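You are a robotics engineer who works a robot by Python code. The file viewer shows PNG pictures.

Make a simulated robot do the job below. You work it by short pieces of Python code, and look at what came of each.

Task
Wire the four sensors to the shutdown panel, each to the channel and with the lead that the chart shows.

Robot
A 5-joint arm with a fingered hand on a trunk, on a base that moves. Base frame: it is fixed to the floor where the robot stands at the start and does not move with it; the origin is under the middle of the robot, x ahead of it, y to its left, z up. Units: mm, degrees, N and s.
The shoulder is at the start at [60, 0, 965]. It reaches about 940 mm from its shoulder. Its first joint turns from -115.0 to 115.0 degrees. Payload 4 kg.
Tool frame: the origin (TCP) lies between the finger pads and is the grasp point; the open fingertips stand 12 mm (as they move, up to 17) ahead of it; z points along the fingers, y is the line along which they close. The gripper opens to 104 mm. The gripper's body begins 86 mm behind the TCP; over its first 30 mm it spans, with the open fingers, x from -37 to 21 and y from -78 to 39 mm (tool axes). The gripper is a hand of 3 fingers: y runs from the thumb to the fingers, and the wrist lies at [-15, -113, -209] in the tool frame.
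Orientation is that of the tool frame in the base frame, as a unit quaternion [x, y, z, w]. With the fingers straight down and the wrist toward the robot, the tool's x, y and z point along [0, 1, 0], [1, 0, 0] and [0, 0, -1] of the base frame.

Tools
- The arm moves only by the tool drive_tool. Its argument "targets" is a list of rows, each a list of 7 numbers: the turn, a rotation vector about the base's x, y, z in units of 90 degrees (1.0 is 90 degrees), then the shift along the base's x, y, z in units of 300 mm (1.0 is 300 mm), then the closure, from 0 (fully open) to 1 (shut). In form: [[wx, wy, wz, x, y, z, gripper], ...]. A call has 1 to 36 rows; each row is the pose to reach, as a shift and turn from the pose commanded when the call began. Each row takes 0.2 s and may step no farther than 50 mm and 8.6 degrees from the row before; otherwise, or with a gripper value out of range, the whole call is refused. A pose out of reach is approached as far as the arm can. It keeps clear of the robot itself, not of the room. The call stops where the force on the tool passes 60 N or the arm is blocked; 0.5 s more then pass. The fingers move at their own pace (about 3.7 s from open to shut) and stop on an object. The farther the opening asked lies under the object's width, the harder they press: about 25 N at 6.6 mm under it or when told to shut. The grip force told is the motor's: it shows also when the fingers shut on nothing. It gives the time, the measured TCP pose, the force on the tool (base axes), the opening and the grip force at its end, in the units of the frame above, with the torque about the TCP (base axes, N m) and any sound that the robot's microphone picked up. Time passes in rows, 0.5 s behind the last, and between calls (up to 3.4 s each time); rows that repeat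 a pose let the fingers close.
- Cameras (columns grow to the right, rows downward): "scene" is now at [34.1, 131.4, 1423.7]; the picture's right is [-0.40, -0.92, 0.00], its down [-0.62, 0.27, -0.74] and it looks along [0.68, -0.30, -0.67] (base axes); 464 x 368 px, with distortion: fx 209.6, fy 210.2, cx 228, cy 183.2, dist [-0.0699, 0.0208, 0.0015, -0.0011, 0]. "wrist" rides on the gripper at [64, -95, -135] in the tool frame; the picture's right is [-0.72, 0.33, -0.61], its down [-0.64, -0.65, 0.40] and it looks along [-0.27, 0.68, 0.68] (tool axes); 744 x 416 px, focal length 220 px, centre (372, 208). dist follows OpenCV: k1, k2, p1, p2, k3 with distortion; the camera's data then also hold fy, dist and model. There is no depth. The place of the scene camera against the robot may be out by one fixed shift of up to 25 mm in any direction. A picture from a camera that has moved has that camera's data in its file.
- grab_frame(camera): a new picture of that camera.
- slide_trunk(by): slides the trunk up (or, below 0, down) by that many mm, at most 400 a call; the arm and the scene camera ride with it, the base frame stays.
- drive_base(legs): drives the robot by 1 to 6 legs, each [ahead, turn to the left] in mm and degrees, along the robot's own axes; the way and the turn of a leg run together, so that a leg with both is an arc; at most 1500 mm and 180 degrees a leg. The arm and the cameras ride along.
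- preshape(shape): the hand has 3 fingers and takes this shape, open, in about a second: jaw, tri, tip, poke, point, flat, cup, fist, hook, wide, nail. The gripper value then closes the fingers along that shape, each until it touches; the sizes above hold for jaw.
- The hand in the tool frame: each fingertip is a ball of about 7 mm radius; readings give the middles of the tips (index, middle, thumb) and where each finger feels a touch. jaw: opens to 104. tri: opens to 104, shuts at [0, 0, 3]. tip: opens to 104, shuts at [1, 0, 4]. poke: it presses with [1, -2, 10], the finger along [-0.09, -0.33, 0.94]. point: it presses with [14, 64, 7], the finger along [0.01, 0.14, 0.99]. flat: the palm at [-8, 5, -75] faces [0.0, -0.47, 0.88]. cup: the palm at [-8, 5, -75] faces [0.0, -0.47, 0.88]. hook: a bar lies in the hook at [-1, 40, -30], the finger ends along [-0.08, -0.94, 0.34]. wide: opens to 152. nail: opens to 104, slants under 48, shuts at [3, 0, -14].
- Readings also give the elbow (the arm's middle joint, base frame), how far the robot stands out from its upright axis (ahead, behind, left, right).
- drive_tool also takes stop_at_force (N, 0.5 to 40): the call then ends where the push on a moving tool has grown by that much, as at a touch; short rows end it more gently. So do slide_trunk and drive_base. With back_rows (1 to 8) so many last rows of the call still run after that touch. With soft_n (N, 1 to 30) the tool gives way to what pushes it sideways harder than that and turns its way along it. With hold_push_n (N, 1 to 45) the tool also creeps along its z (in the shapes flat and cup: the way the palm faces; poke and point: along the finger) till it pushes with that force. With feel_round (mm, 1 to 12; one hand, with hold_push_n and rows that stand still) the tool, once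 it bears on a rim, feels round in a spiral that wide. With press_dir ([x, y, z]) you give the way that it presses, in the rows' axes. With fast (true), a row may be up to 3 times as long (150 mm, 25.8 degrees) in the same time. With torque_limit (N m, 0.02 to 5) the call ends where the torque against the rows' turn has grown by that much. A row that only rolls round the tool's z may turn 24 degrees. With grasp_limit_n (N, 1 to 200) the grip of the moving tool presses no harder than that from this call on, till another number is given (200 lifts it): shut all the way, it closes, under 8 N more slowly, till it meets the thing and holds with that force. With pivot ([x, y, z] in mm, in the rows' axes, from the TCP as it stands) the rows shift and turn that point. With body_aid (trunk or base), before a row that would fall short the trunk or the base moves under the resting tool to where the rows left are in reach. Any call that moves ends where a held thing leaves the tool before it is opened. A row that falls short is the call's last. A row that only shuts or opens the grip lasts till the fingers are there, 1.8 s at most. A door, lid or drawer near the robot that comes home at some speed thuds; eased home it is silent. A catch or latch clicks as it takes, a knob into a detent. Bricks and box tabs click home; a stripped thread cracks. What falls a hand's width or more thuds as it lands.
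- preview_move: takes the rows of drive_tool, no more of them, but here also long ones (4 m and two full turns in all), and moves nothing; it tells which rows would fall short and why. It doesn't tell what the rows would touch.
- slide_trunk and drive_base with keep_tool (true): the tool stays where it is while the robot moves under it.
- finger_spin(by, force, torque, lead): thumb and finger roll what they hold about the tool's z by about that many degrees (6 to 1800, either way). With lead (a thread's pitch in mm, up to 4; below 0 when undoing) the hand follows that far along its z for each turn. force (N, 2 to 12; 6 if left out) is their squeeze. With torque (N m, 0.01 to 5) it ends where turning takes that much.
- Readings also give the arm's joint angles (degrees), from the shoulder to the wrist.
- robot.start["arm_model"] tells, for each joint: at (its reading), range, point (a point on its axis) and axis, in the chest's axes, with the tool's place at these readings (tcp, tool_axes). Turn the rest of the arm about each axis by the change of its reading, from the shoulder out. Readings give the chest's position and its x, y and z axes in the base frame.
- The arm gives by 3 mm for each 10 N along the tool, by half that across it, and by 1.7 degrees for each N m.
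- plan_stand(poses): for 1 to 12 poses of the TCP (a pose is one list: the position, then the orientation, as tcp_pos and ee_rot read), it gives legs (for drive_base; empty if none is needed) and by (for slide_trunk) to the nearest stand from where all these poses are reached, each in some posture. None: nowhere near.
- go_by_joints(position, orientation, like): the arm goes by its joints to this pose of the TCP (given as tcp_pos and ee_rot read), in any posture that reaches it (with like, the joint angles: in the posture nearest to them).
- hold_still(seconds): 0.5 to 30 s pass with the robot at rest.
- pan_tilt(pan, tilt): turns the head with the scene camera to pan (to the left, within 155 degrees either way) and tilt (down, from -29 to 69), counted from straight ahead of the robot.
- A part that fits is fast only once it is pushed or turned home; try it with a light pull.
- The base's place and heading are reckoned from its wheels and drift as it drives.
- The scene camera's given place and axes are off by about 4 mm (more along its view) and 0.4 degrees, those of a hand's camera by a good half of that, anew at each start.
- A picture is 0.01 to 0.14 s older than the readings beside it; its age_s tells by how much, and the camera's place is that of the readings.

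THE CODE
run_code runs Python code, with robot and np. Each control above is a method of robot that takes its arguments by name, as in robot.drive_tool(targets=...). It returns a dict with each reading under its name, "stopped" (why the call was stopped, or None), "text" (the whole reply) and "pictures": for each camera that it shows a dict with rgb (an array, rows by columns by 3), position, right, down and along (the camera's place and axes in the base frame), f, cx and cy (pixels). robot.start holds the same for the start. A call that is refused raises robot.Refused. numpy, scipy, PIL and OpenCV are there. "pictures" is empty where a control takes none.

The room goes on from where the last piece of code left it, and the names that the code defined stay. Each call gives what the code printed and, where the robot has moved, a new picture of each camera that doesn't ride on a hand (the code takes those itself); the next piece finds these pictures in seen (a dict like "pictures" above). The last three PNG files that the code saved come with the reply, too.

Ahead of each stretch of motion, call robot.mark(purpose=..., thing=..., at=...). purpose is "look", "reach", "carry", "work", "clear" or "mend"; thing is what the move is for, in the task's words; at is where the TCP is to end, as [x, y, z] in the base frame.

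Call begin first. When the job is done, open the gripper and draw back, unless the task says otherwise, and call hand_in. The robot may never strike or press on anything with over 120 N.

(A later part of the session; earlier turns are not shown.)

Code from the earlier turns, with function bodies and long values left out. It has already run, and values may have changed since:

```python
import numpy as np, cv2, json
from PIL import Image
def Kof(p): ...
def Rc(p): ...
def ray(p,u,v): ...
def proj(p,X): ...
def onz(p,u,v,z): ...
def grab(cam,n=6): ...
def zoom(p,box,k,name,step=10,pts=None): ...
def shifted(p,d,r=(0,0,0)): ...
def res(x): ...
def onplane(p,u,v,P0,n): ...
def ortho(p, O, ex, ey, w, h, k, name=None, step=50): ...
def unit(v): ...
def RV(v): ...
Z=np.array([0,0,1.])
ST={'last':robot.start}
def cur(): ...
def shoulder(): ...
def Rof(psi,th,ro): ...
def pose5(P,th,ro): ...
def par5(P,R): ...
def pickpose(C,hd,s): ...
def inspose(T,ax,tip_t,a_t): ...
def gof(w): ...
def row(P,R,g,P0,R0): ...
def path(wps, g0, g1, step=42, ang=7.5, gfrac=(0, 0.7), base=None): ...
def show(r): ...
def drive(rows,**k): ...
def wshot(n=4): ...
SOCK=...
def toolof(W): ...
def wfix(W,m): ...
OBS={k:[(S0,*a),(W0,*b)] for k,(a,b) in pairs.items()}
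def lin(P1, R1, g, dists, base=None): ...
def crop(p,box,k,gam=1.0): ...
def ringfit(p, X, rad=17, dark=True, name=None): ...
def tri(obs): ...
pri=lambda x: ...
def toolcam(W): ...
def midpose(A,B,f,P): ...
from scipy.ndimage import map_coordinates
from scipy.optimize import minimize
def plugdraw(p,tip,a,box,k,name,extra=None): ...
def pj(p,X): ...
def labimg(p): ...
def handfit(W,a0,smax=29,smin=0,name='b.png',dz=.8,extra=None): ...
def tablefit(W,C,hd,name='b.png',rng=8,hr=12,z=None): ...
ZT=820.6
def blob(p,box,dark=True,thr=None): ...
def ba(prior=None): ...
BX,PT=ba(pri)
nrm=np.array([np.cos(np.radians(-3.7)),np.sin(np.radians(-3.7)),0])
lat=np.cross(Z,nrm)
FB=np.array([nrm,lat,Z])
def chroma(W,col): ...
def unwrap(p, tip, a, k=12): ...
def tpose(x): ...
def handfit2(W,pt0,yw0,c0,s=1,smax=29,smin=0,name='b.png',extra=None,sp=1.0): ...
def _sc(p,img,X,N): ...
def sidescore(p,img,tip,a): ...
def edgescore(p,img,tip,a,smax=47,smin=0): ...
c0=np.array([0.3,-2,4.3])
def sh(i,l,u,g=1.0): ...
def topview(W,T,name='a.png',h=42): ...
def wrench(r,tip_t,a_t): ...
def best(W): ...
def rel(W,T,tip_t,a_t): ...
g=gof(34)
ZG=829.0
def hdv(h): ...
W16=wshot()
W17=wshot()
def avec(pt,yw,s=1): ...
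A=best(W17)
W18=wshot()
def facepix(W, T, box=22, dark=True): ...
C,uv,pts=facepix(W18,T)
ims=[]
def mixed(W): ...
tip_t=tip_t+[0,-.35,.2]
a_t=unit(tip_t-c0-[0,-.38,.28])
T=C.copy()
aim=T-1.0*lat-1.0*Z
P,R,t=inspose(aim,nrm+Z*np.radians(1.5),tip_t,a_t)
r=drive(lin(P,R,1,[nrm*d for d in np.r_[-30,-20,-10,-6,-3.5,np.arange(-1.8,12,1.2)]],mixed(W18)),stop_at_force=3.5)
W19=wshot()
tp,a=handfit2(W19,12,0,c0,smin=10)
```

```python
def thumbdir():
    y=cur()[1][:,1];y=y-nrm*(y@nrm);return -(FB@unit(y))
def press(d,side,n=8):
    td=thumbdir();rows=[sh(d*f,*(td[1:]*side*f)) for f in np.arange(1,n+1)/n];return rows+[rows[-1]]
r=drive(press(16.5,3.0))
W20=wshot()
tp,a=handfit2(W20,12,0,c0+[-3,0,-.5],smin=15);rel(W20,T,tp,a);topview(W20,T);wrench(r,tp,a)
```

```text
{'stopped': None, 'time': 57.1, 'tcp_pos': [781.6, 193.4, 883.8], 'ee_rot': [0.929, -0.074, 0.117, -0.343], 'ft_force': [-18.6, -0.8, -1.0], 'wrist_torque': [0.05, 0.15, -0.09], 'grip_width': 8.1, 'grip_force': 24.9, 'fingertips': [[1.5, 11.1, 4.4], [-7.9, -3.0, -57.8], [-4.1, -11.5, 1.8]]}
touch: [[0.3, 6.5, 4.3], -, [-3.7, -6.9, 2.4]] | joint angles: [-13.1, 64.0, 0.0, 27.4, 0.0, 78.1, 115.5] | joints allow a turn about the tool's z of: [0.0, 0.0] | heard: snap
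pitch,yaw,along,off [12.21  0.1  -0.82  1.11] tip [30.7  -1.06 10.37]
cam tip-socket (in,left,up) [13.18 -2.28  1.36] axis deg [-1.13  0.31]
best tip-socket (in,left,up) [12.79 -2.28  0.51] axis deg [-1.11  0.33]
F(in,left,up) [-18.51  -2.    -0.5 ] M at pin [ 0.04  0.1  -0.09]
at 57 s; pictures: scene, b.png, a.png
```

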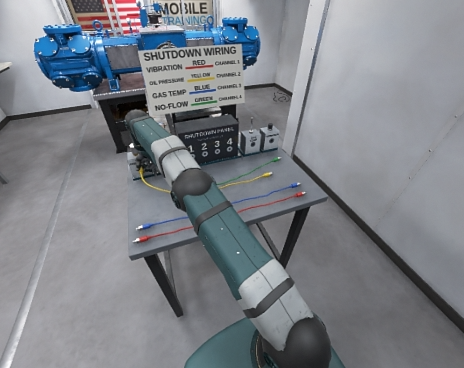

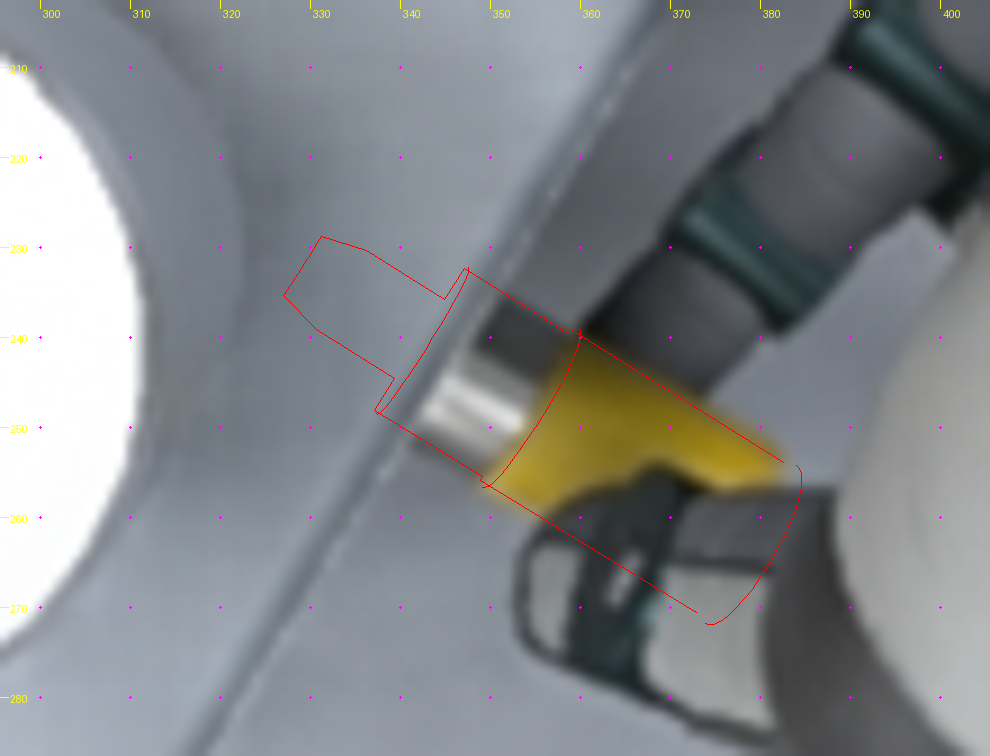

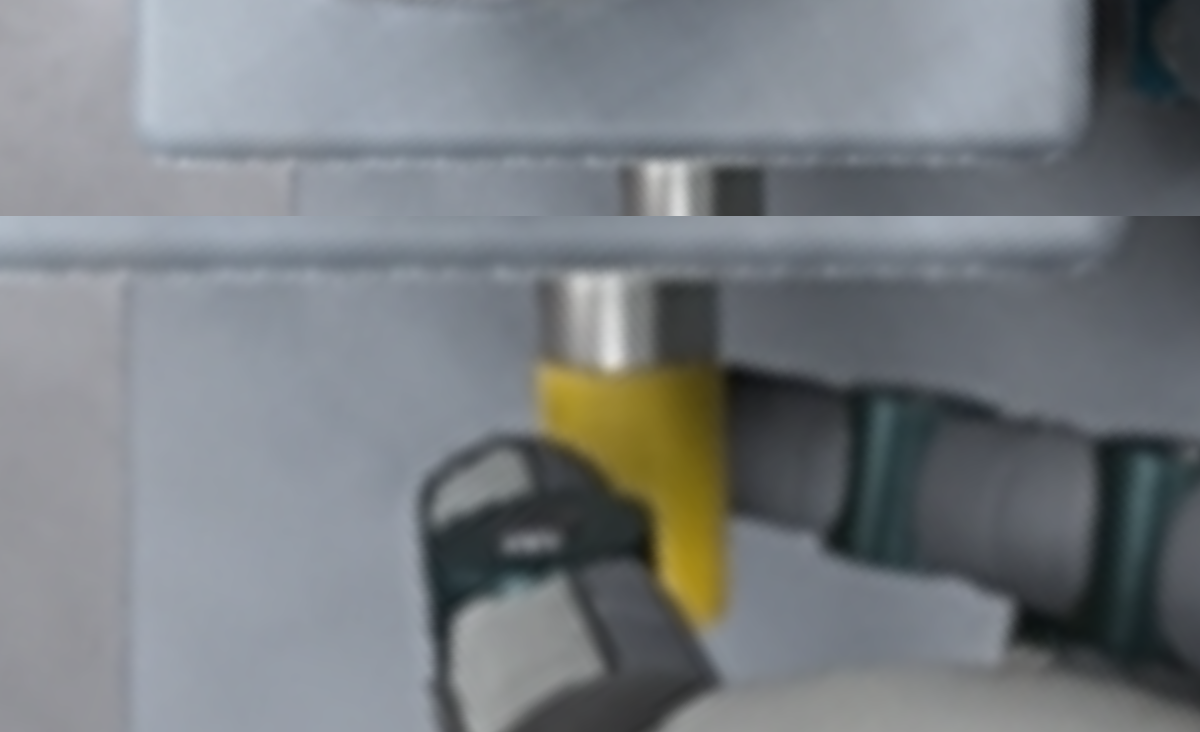

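```python
r=drive(press(-10.5,-2.3,4))
W21=wshot()
tp,a=handfit2(W21,12,0,c0+[-3,0,-.5],smin=15);rel(W21,T,tp,a);topview(W21,T);wrench(r,tp,a)
def smap(name='c.png',w=(-320,500),h=(-860,-380),k=1.7,step=50):
    S=shifted(grab('scene'),BX[:3],BX[3:6]);ortho(S,[0,0,ZT+8],[0,-1,0],[-1,0,0],w,h,k,name,step);return S
smap();smap('b.png',(200,480),(-760,-540),4,20)
```

```text
{'stopped': None, 'time': 58.3, 'tcp_pos': [777.6, 193.4, 882.5], 'ee_rot': [0.928, -0.074, 0.121, -0.345], 'ft_force': [6.3, 1.2, 1.5], 'wrist_torque': [0.01, 0.01, 0.0], 'grip_width': 8.6, 'grip_force': 24.8, 'fingertips': [[1.1, 10.0, 3.7], [-7.9, -3.0, -57.8], [-2.3, -12.7, 2.5]]}
touch: [[0.6, 6.0, 4.1], -, [-0.6, -7.6, 3.1]] | joint angles: [-13.1, 59.8, 0.0, 35.3, 0.0, 73.7, 115.6] | joints allow a turn about the tool's z of: [0.0, 0.0]
pitch,yaw,along,off [12.27  0.28  1.58  0.13] tip [33.05 -1.72 11.5 ]
cam tip-socket (in,left,up) [11.73 -1.98 -0.71] axis deg [-1.42  0.58]
best tip-socket (in,left,up) [11.35 -1.87 -1.04] axis deg [-1.38  0.6 ]
F(in,left,up) [6.21 1.6  2.  ] M at pin [-0.    0.08 -0.02]
at 58 s; pictures: scene, a.png, c.png, b.png
```

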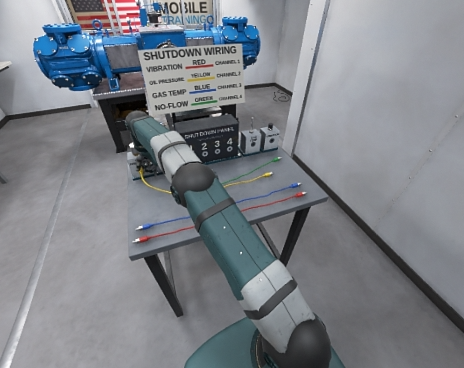

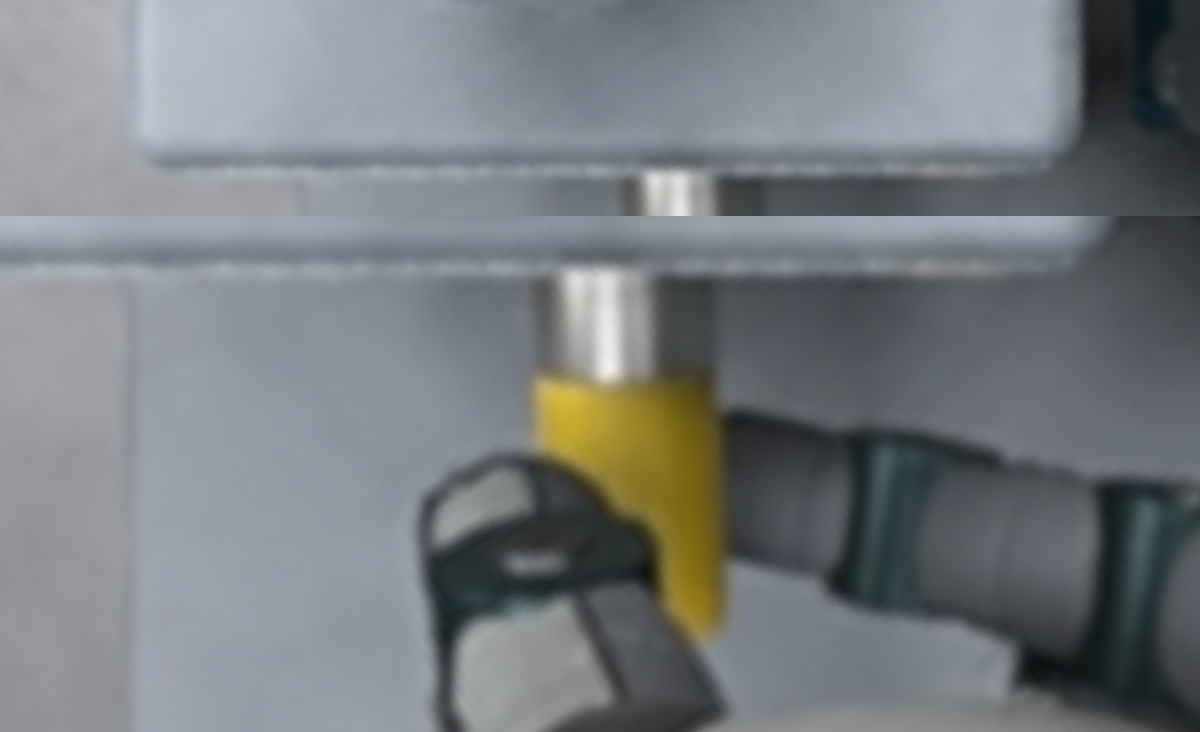

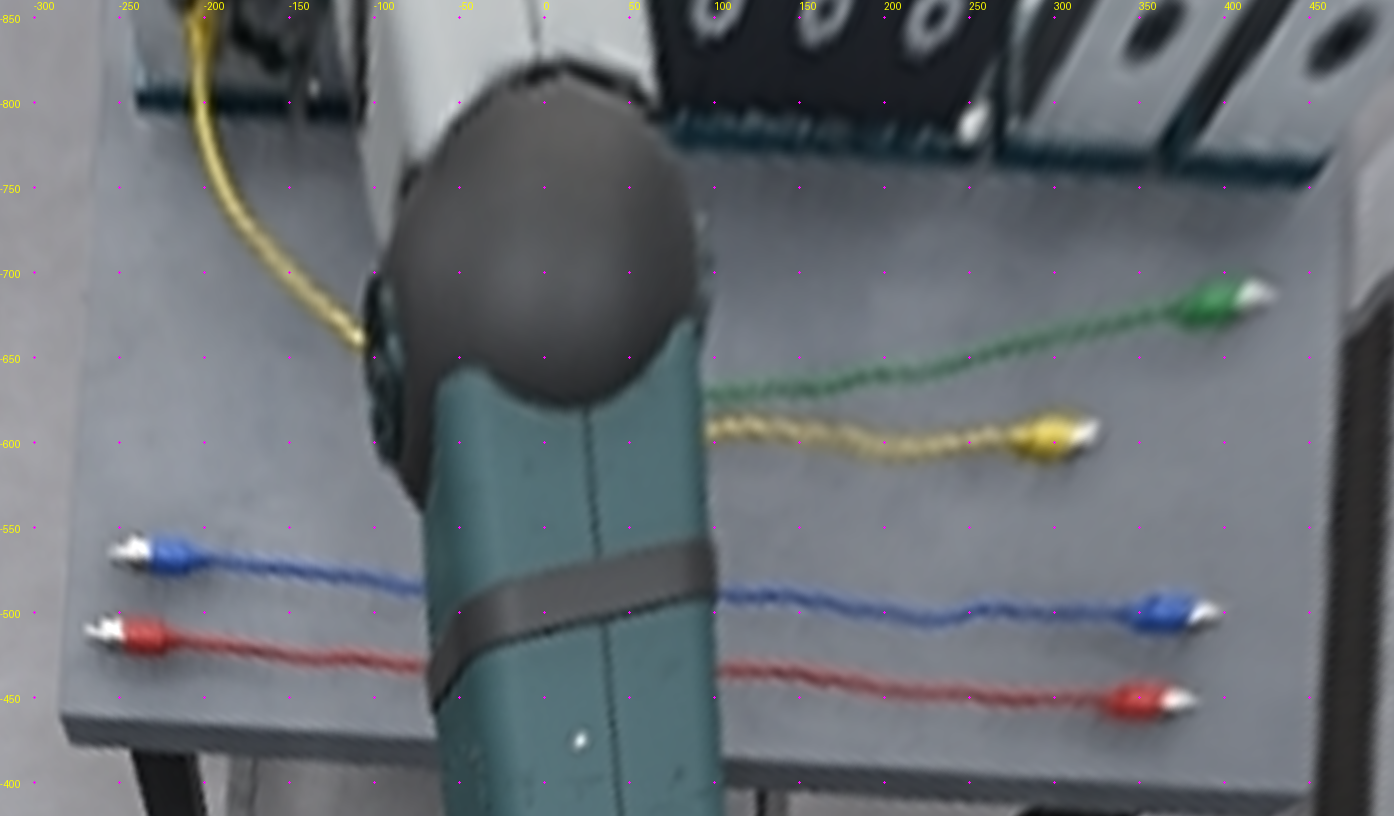

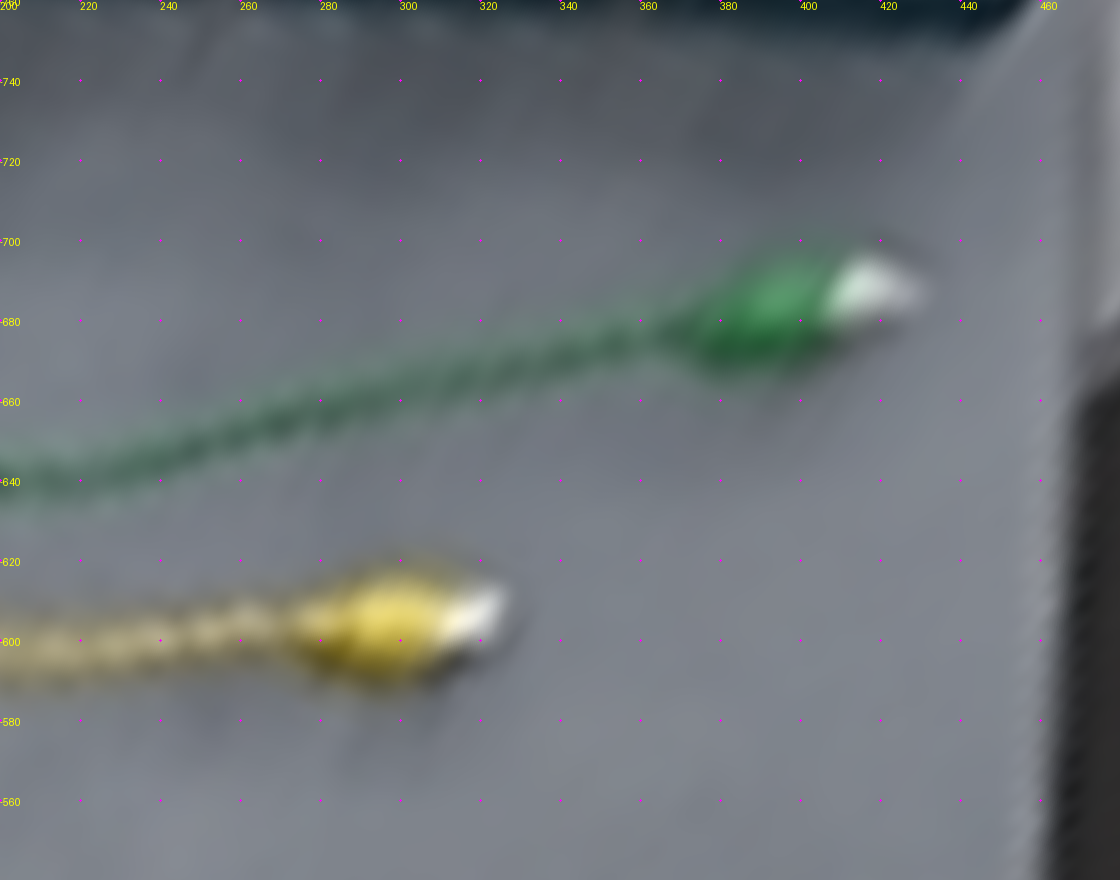

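```python
def leave_and_go(W,thing_from,thing_to,P,R,via,g=gof(34),back=6,out=28,step=42):
    P0,R0_=best(W);Pw=P0-R0_[:,2]*out-nrm*back
    robot.mark(purpose='clear',thing=thing_from,at=Pw.round().tolist())
    r=drive([sh(1.5,0,0,g)]+[row(P0+(Pw-P0)*f,pose5(P0+(Pw-P0)*f,*par5(P0,R0_)[1:3]),g,P0,R0_) for f in(.25,.65,1)])
    if r['stopped']: return r
    Wl=wshot();A=best(Wl);ST['Wl']=Wl
    robot.mark(purpose='reach',thing=thing_to,at=[round(P[0]),round(P[1]),832])
    return drive(path([midpose(A,(P,R),f,X) for f,X in via]+[(P,R)],g,g,step=step,ang=7.8,base=A))
P,R,ph=pickpose([682,-394,ZG+35],-81,-1);print(P,ph)
r=leave_and_go(W21,'yellow lead at the oil pressure sensor','green lead, right plug',P,R,[(.25,[690,90,940]),(.9,[672,-330,905])])
W22=wshot();Image.fromarray(W22['rgb']).resize((1488,832),Image.BICUBIC).save('a.png')
ortho(wfix(W22,BX[6:12]),[0,0,ZT+8],[0,-1,0],[-1,0,0],(300,450),(-730,-630),7,'b.png',10)
```

```text
[ 683.49 -391.88  867.12] 38.68450559347841
{'stopped': None, 'time': 59.6, 'tcp_pos': [761.8, 175.8, 901.3], 'ee_rot': [0.928, -0.081, 0.123, -0.343], 'ft_force': [0.9, -0.1, 0.2], 'wrist_torque': [0.03, 0.0, 0.0], 'grip_width': 34.6, 'grip_force': 0.0, 'fingertips': [[0.4, 25.3, 3.9], [-8.8, -4.4, -47.9], [0.0, -24.9, 2.7]]}
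joint angles: [-12.1, 53.1, 0.0, 44.7, 0.0, 71.2, 115.4] | joints allow a turn about the tool's z of: [0.0, 0.0]
{'stopped': None, 'time': 64.3, 'tcp_pos': [685.2, -391.4, 869.9], 'ee_rot': [0.614, 0.717, -0.213, 0.252], 'ft_force': [0.3, -0.1, 0.1], 'wrist_torque': [-0.04, 0.02, -0.01], 'grip_width': 34.6, 'grip_force': 0.1, 'fingertips': [[0.1, 24.2, 4.7], [-8.9, -4.0, -47.5], [0.0, -24.9, 2.7]]}
joint angles: [30.6, 41.1, 0.0, 80.4, 0.0, 7.0, -52.7] | joints allow a turn about the tool's z of: [0.0, 0.0]
at 64 s; pictures: scene, a.png, b.png
```

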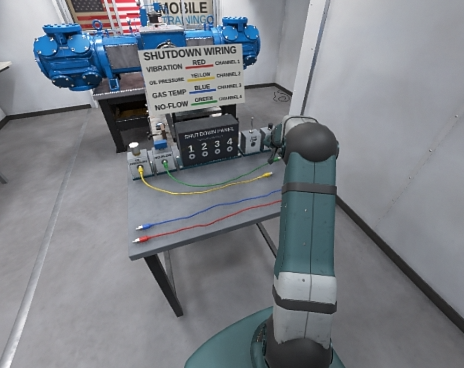

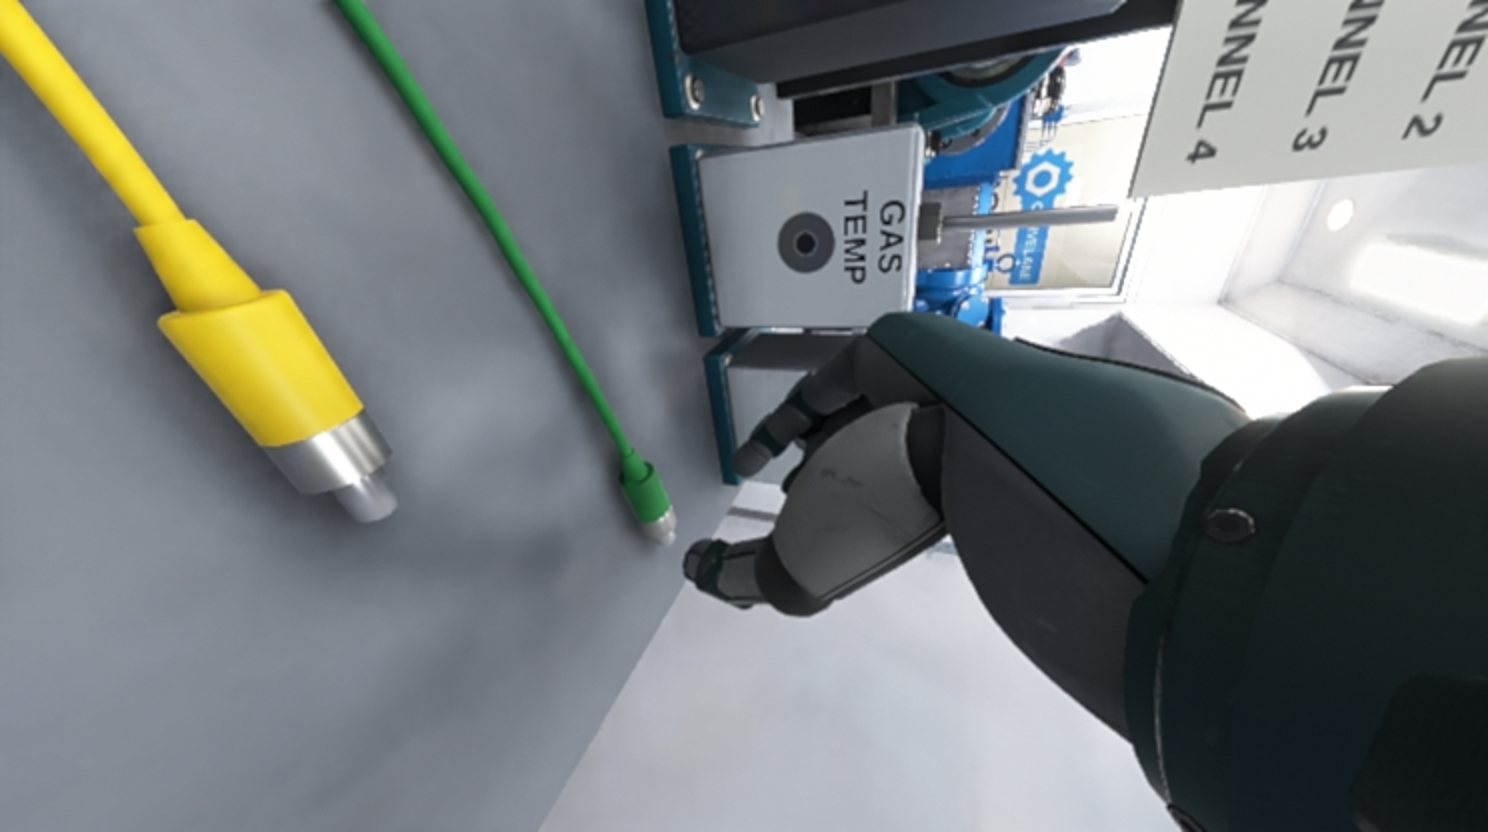

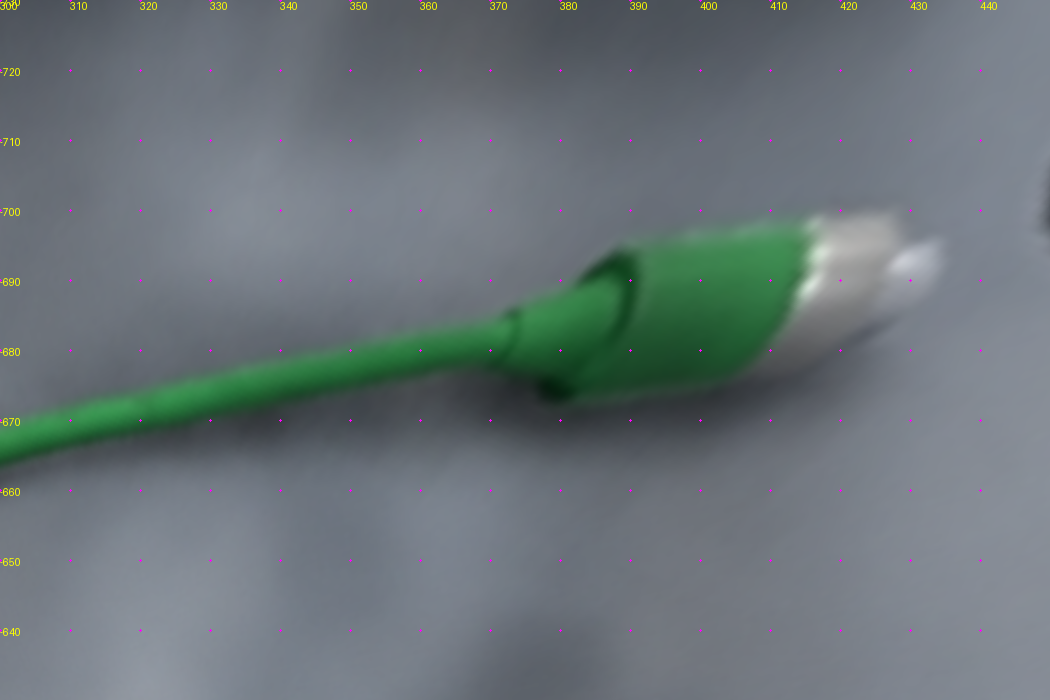

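```python
c=ringfit(wfix(W22,BX[6:12]),PT['gas'],20);print(c)
OBS['gas'].append((W22,*c[2]));OBS['oil']+=[(W16,404.23,99.31),(W18,*uv)]
BX2,PT=ba(pri)
for k in SOCK: print(k,PT[k])
xg=tablefit(W22,[685,-395],-82,name='b.png',rng=3,hr=4)
xy=tablefit(W22,[604,-297],-86,name='x.jpg',rng=6,hr=8)
plugdraw(wfix(W22,BX[6:12]),*tpose(xy),(60,120,220,280),5,'a.png');print(W22['position'])
```

```text
(array([ 769.08, -313.94,  883.27]), np.float64(12.625337894264085), array([402.3 , 121.37]))
scene [  2.04   3.96 -15.65  -0.05   0.08   0.05] wrist [ 0.06 -0.71  0.1   0.    0.   -0.01] table,sockz,face,ang,dpanel [820.69 882.88 787.63  -3.64   0.15] sd [0.65 0.8  0.8  0.13 0.12 0.12 0.78 0.79 0.95 0.19 0.7 ] max res 4.797297954582746
[[ 0.02 -0.01  0.05 -0.02 -0.08 -0.03]
 [ 0.41 -0.32  0.04 -0.04 -0.03 -0.05]
 [-0.33  0.18 -0.02 -0.03 -0.02  0.03]
 [-0.16 -0.03  0.04 -0.02  0.06 -0.01]
 [-0.04  0.18 -0.12  0.04  0.1   0.14]
 [ 0.15 -0.03  0.04 -0.01 -0.07 -0.01]
 [-0.01  0.04 -0.08  0.01  0.04  0.02]]
oil [801.63 195.77 882.89]
nf [795.45  96.56 882.9 ]
c1 [788.08 -20.55 882.86]
c2 [784.29 -80.02 882.88]
c3 [ 780.55 -138.22  882.87]
c4 [ 776.85 -196.55  882.87]
gas [ 769.24 -313.66  882.88]
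vib [ 762.93 -412.71  882.87]
tablefit [ 684.19 -393.21  -82.5 ] -333.6560534792517
tablefit [ 605.11 -295.76  -91.23] -632.0424924827273
[ 570.  -274.3  934.7]
at 64 s; pictures: b.png, a.png
```

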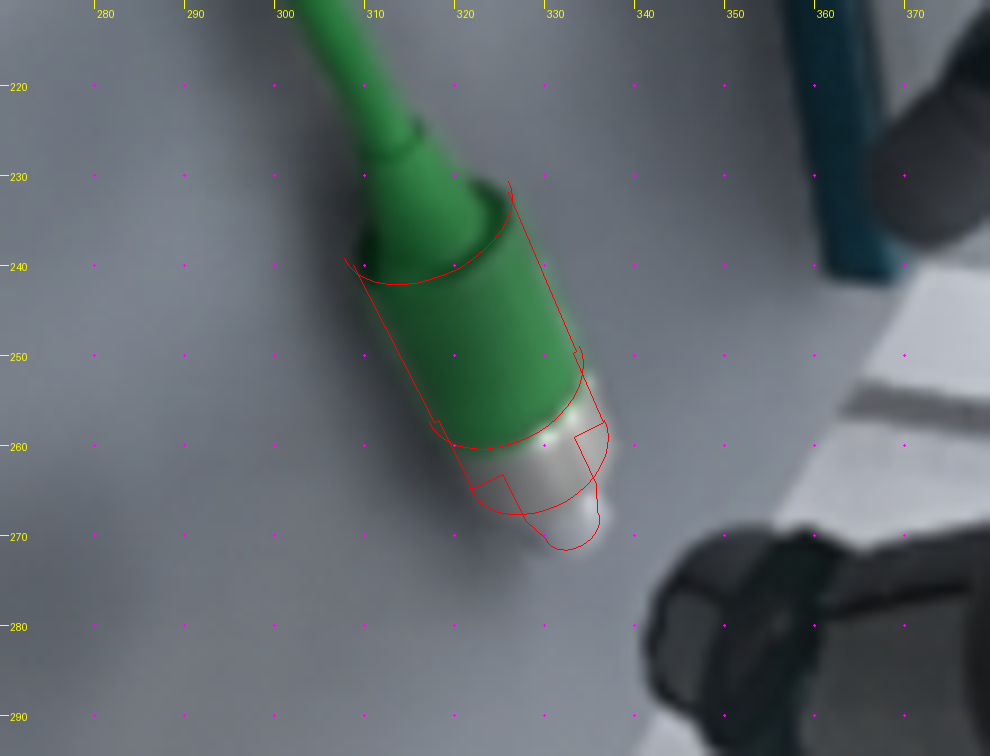

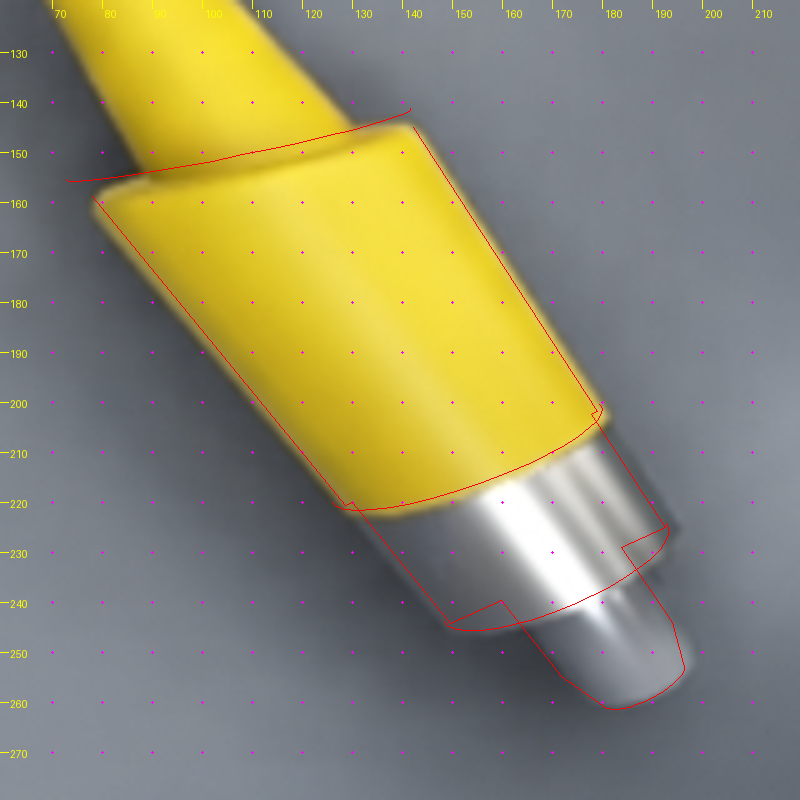

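```python
PROF=[(0,3.1),(4,4),(12,4),(12,7.5),(23.1,7.5),(23.1,7.9),(45.5,7.9)]
P,R,ph=pickpose(np.array([xg[0],xg[1],829.2])-1.0*hdv(xg[2]),xg[2],-1);print(P,ph)
r=drive(lin(P,R,g,[Z*h for h in(28,16,7,2,0)],mixed(W22)))
W23=wshot();print(best(W23)[0])
xg2=tablefit(W23,xg[:2],int(xg[2]),name='b.png',rng=3,hr=4)
Pc,Rc_=toolof(W23);print('plug in hand',Rc_.T@([xg2[0],xg2[1],ZT+8]-Pc),Rc_.T@hdv(xg2[2]))
Image.fromarray(W23['rgb']).resize((1488,832),Image.BICUBIC).save('a.png')
print(ringfit(wfix(W23,BX[6:12]),PT['gas'],20))
```

```text
[ 685.63 -390.28  832.4 ] 36.085152108747295
{'stopped': None, 'time': 65.7, 'tcp_pos': [686.1, -388.5, 831.3], 'ee_rot': [0.626, 0.715, -0.204, 0.234], 'ft_force': [-0.6, -0.2, 3.9], 'wrist_torque': [0.01, -0.07, -0.02], 'grip_width': 34.5, 'grip_force': 0.0, 'fingertips': [[0.1, 24.2, 4.7], [-8.9, -4.0, -47.5], [-1.7, -25.9, 3.4]]}
touch: [[3.2, 26.2, 11.9], -, [3.2, -28.5, 12.3]] | joint angles: [30.4, 44.8, 0.0, 79.9, 0.0, 5.4, -50.5] | joints allow a turn about the tool's z of: [0.0, 0.0]
[ 686.48 -388.19  832.33]
tablefit [ 684.08 -390.86  -76.86] -335.11163057399637
plug in hand [ 0.45 -2.29  4.54] [-0.8   0.1   0.59]
(array([ 769.3 , -312.73,  883.4 ]), np.float64(12.678633330266333), array([443.78, 118.33]))
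at 66 s; pictures: scene, b.png, a.png
```

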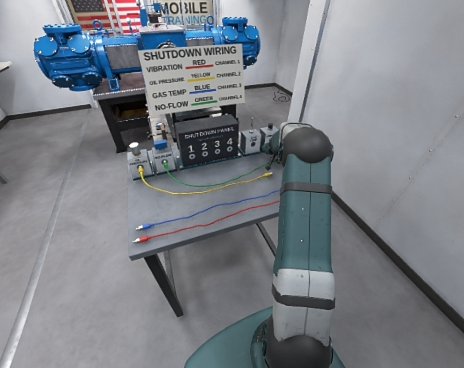

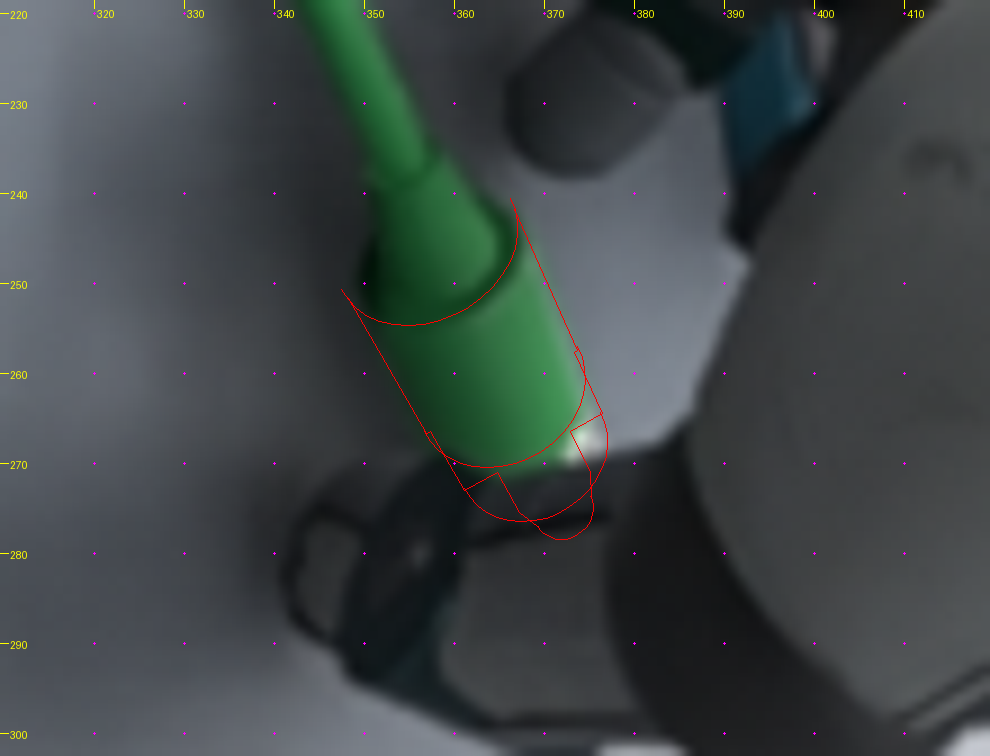

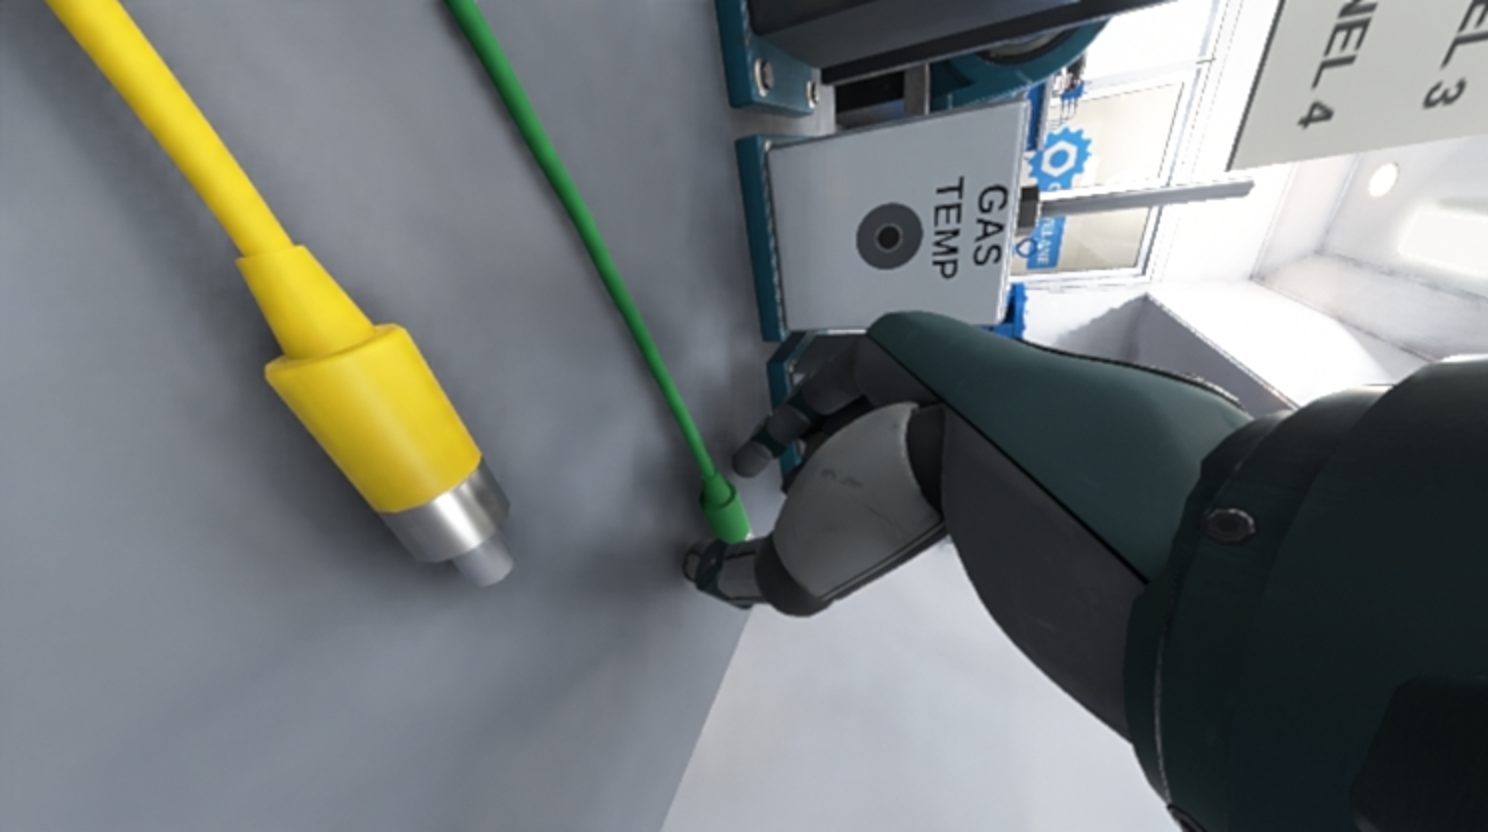

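```python
r=drive([[0,0,0,0,0,.7/300,1.0]])
W24=wshot(10)
def side(p,tip,a,k=12,s0=-4,s1=80):
    e=unit(np.cross(a,tip-p['position']));s=np.arange(s0,s1,1/k);w=np.arange(-12,12,1/k);S_,W_=np.meshgrid(s,w)
    uv=pj(p,tip-S_[...,None]*a+W_[...,None]*e).astype(np.float32)
    im=cv2.remap(p['rgb'],uv[...,0],uv[...,1],cv2.INTER_CUBIC)
    for ss in(0,12,23.1,45.5,57.5): im[::4,int((ss-s0)*k)]=(255,0,255)
    for ww in(-8,-4,0,4,8): im[int((ww+12)*k),::6]=(255,0,255)
    return im
xy2=tablefit(W23,xy[:2],-91,name='x.jpg',rng=3,hr=4)
Image.fromarray(np.vstack([side(wfix(W22,BX[6:12]),*tpose(xy)),side(wfix(W23,BX[6:12]),*tpose(xy2)),side(wfix(W22,BX[6:12]),*tpose(xg)),side(wfix(W23,BX[6:12]),*tpose([684.6,-391.5,-82]))])).save('a.png')
Image.fromarray(np.hstack([crop(W23,(325,205,395,290),10,.7),crop(W24,(325,205,395,290),10,.7)])).save('b.png')
```

```text
{'stopped': None, 'time': 67.6, 'tcp_pos': [686.3, -387.5, 832.1], 'ee_rot': [0.626, 0.715, -0.204, 0.234], 'ft_force': [0.3, 0.7, 3.6], 'wrist_torque': [-0.02, -0.05, 0.02], 'grip_width': 8.2, 'grip_force': 25.2, 'fingertips': [[1.2, 8.8, 3.4], [-9.2, -3.9, -52.4], [-2.0, -13.7, 2.1]]}
touch: [[0.8, 6.6, 5.5], -, [-0.9, -10.5, 2.6]] | joint angles: [30.4, 44.6, 0.0, 80.1, 0.0, 5.4, -50.5] | joints allow a turn about the tool's z of: [0.0, 0.0]
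tablefit [ 604.83 -294.39  -91.15] -602.1009450012883
at 68 s; pictures: scene, a.png, b.png
```

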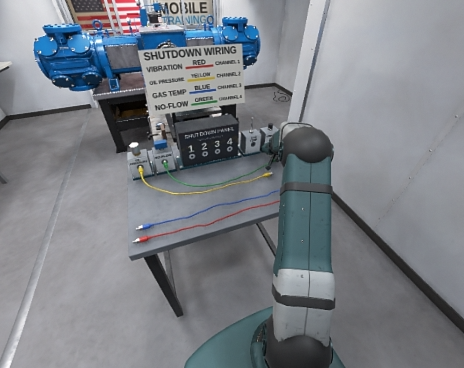

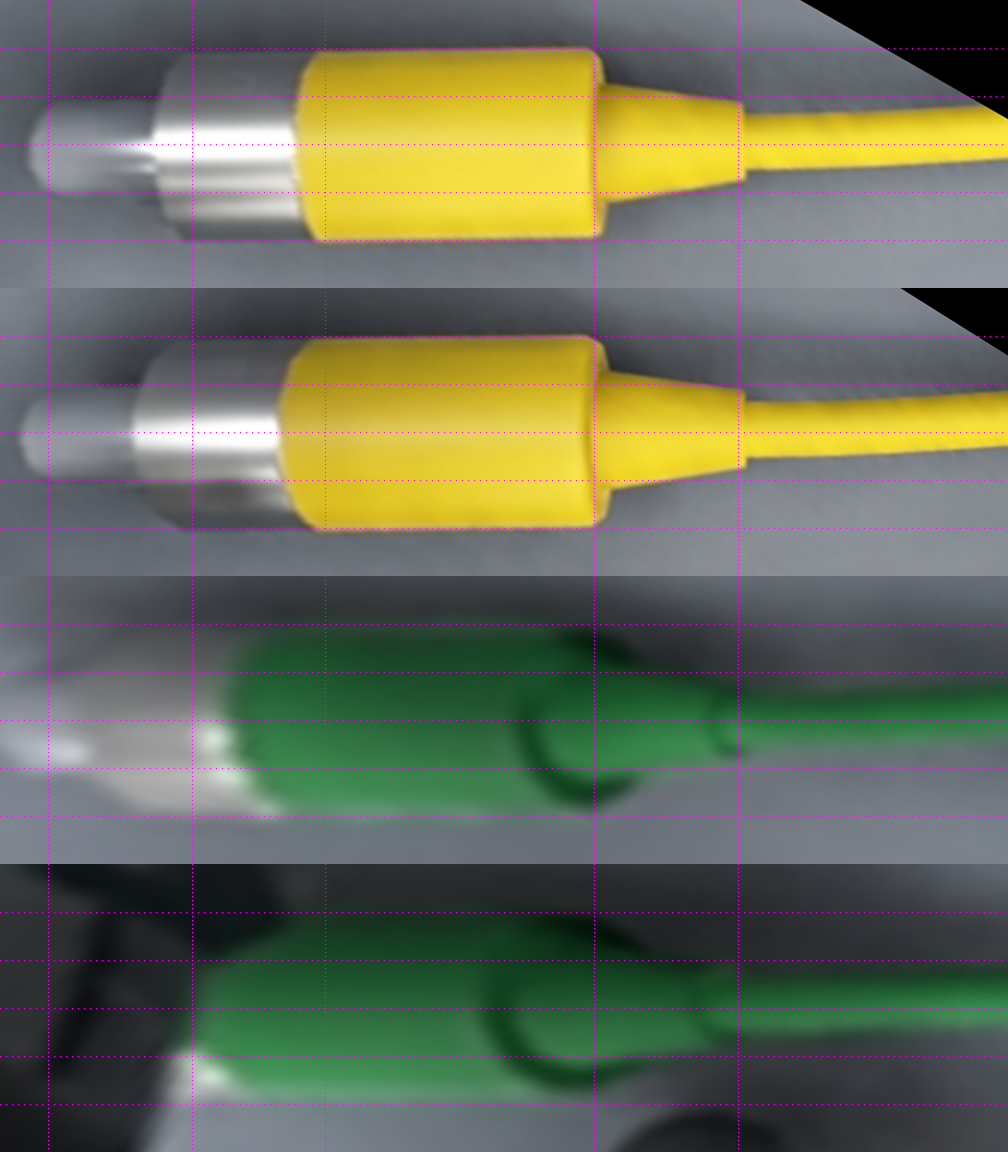

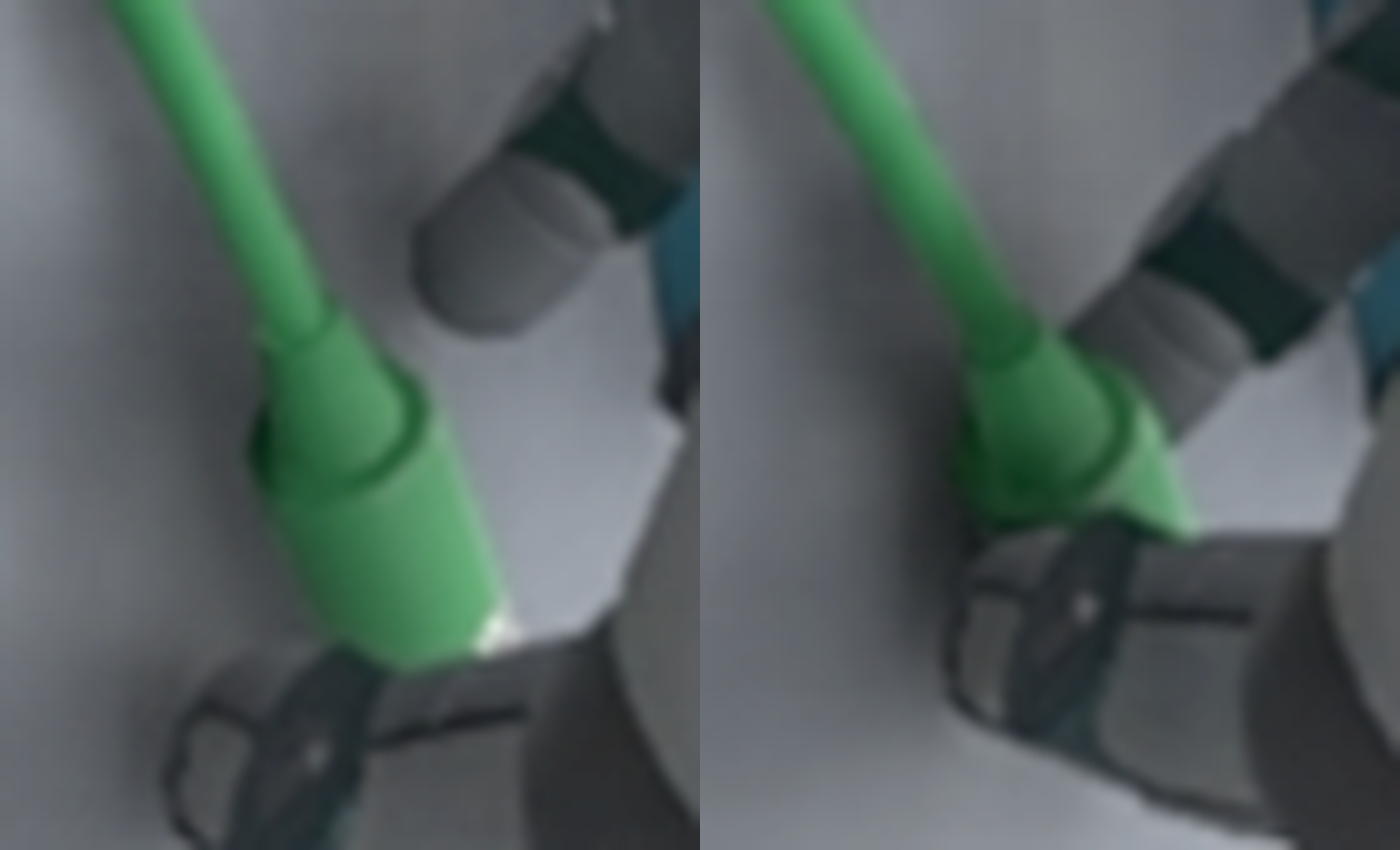

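```python
a_t=avec(36,6,-1);cR=np.array([-.5,-2.6,4.3]);tip_t=cR+36*a_t
T=PT['c4'].copy()
P,R,t=inspose(T-nrm*65,nrm,tip_t,a_t);print(t,par5(P+nrm*87,R)[4])
robot.mark(purpose='carry',thing='green lead to channel 4',at=(P+nrm*65).round().tolist())
A=best(W24)
r=drive(path([midpose(A,(P,R),.05,A[0]+[-2,18,32]),(P,R)],1,1,step=26,ang=7,base=A))
W25=wshot(10)
Image.fromarray(W25['rgb']).resize((1488,832),Image.BICUBIC).save('a.png')
Image.fromarray(np.hstack([crop(W24,(325,205,395,290),10,.7),crop(W25,(325,205,395,290),10,.7)])).save('b.png')
```

```text
46.47611469794818 607.0028610514574
{'stopped': None, 'time': 71.1, 'tcp_pos': [672.0, -186.9, 881.4], 'ee_rot': [-0.045, 0.869, -0.399, 0.29], 'ft_force': [0.6, 0.0, -0.3], 'wrist_torque': [0.04, 0.02, -0.01], 'grip_width': 7.2, 'grip_force': 11.0, 'fingertips': [[1.9, 9.2, 3.9], [-9.1, -3.2, -58.8], [0.9, -14.8, 2.6]]}
touch: [[1.7, 5.1, 3.9], -, [1.3, -9.6, 3.1]] | joint angles: [13.6, 28.5, 0.0, 95.7, 0.0, 23.2, -119.8] | joints allow a turn about the tool's z of: [0.0, 0.0]
at 71 s; pictures: scene, a.png, b.png
```

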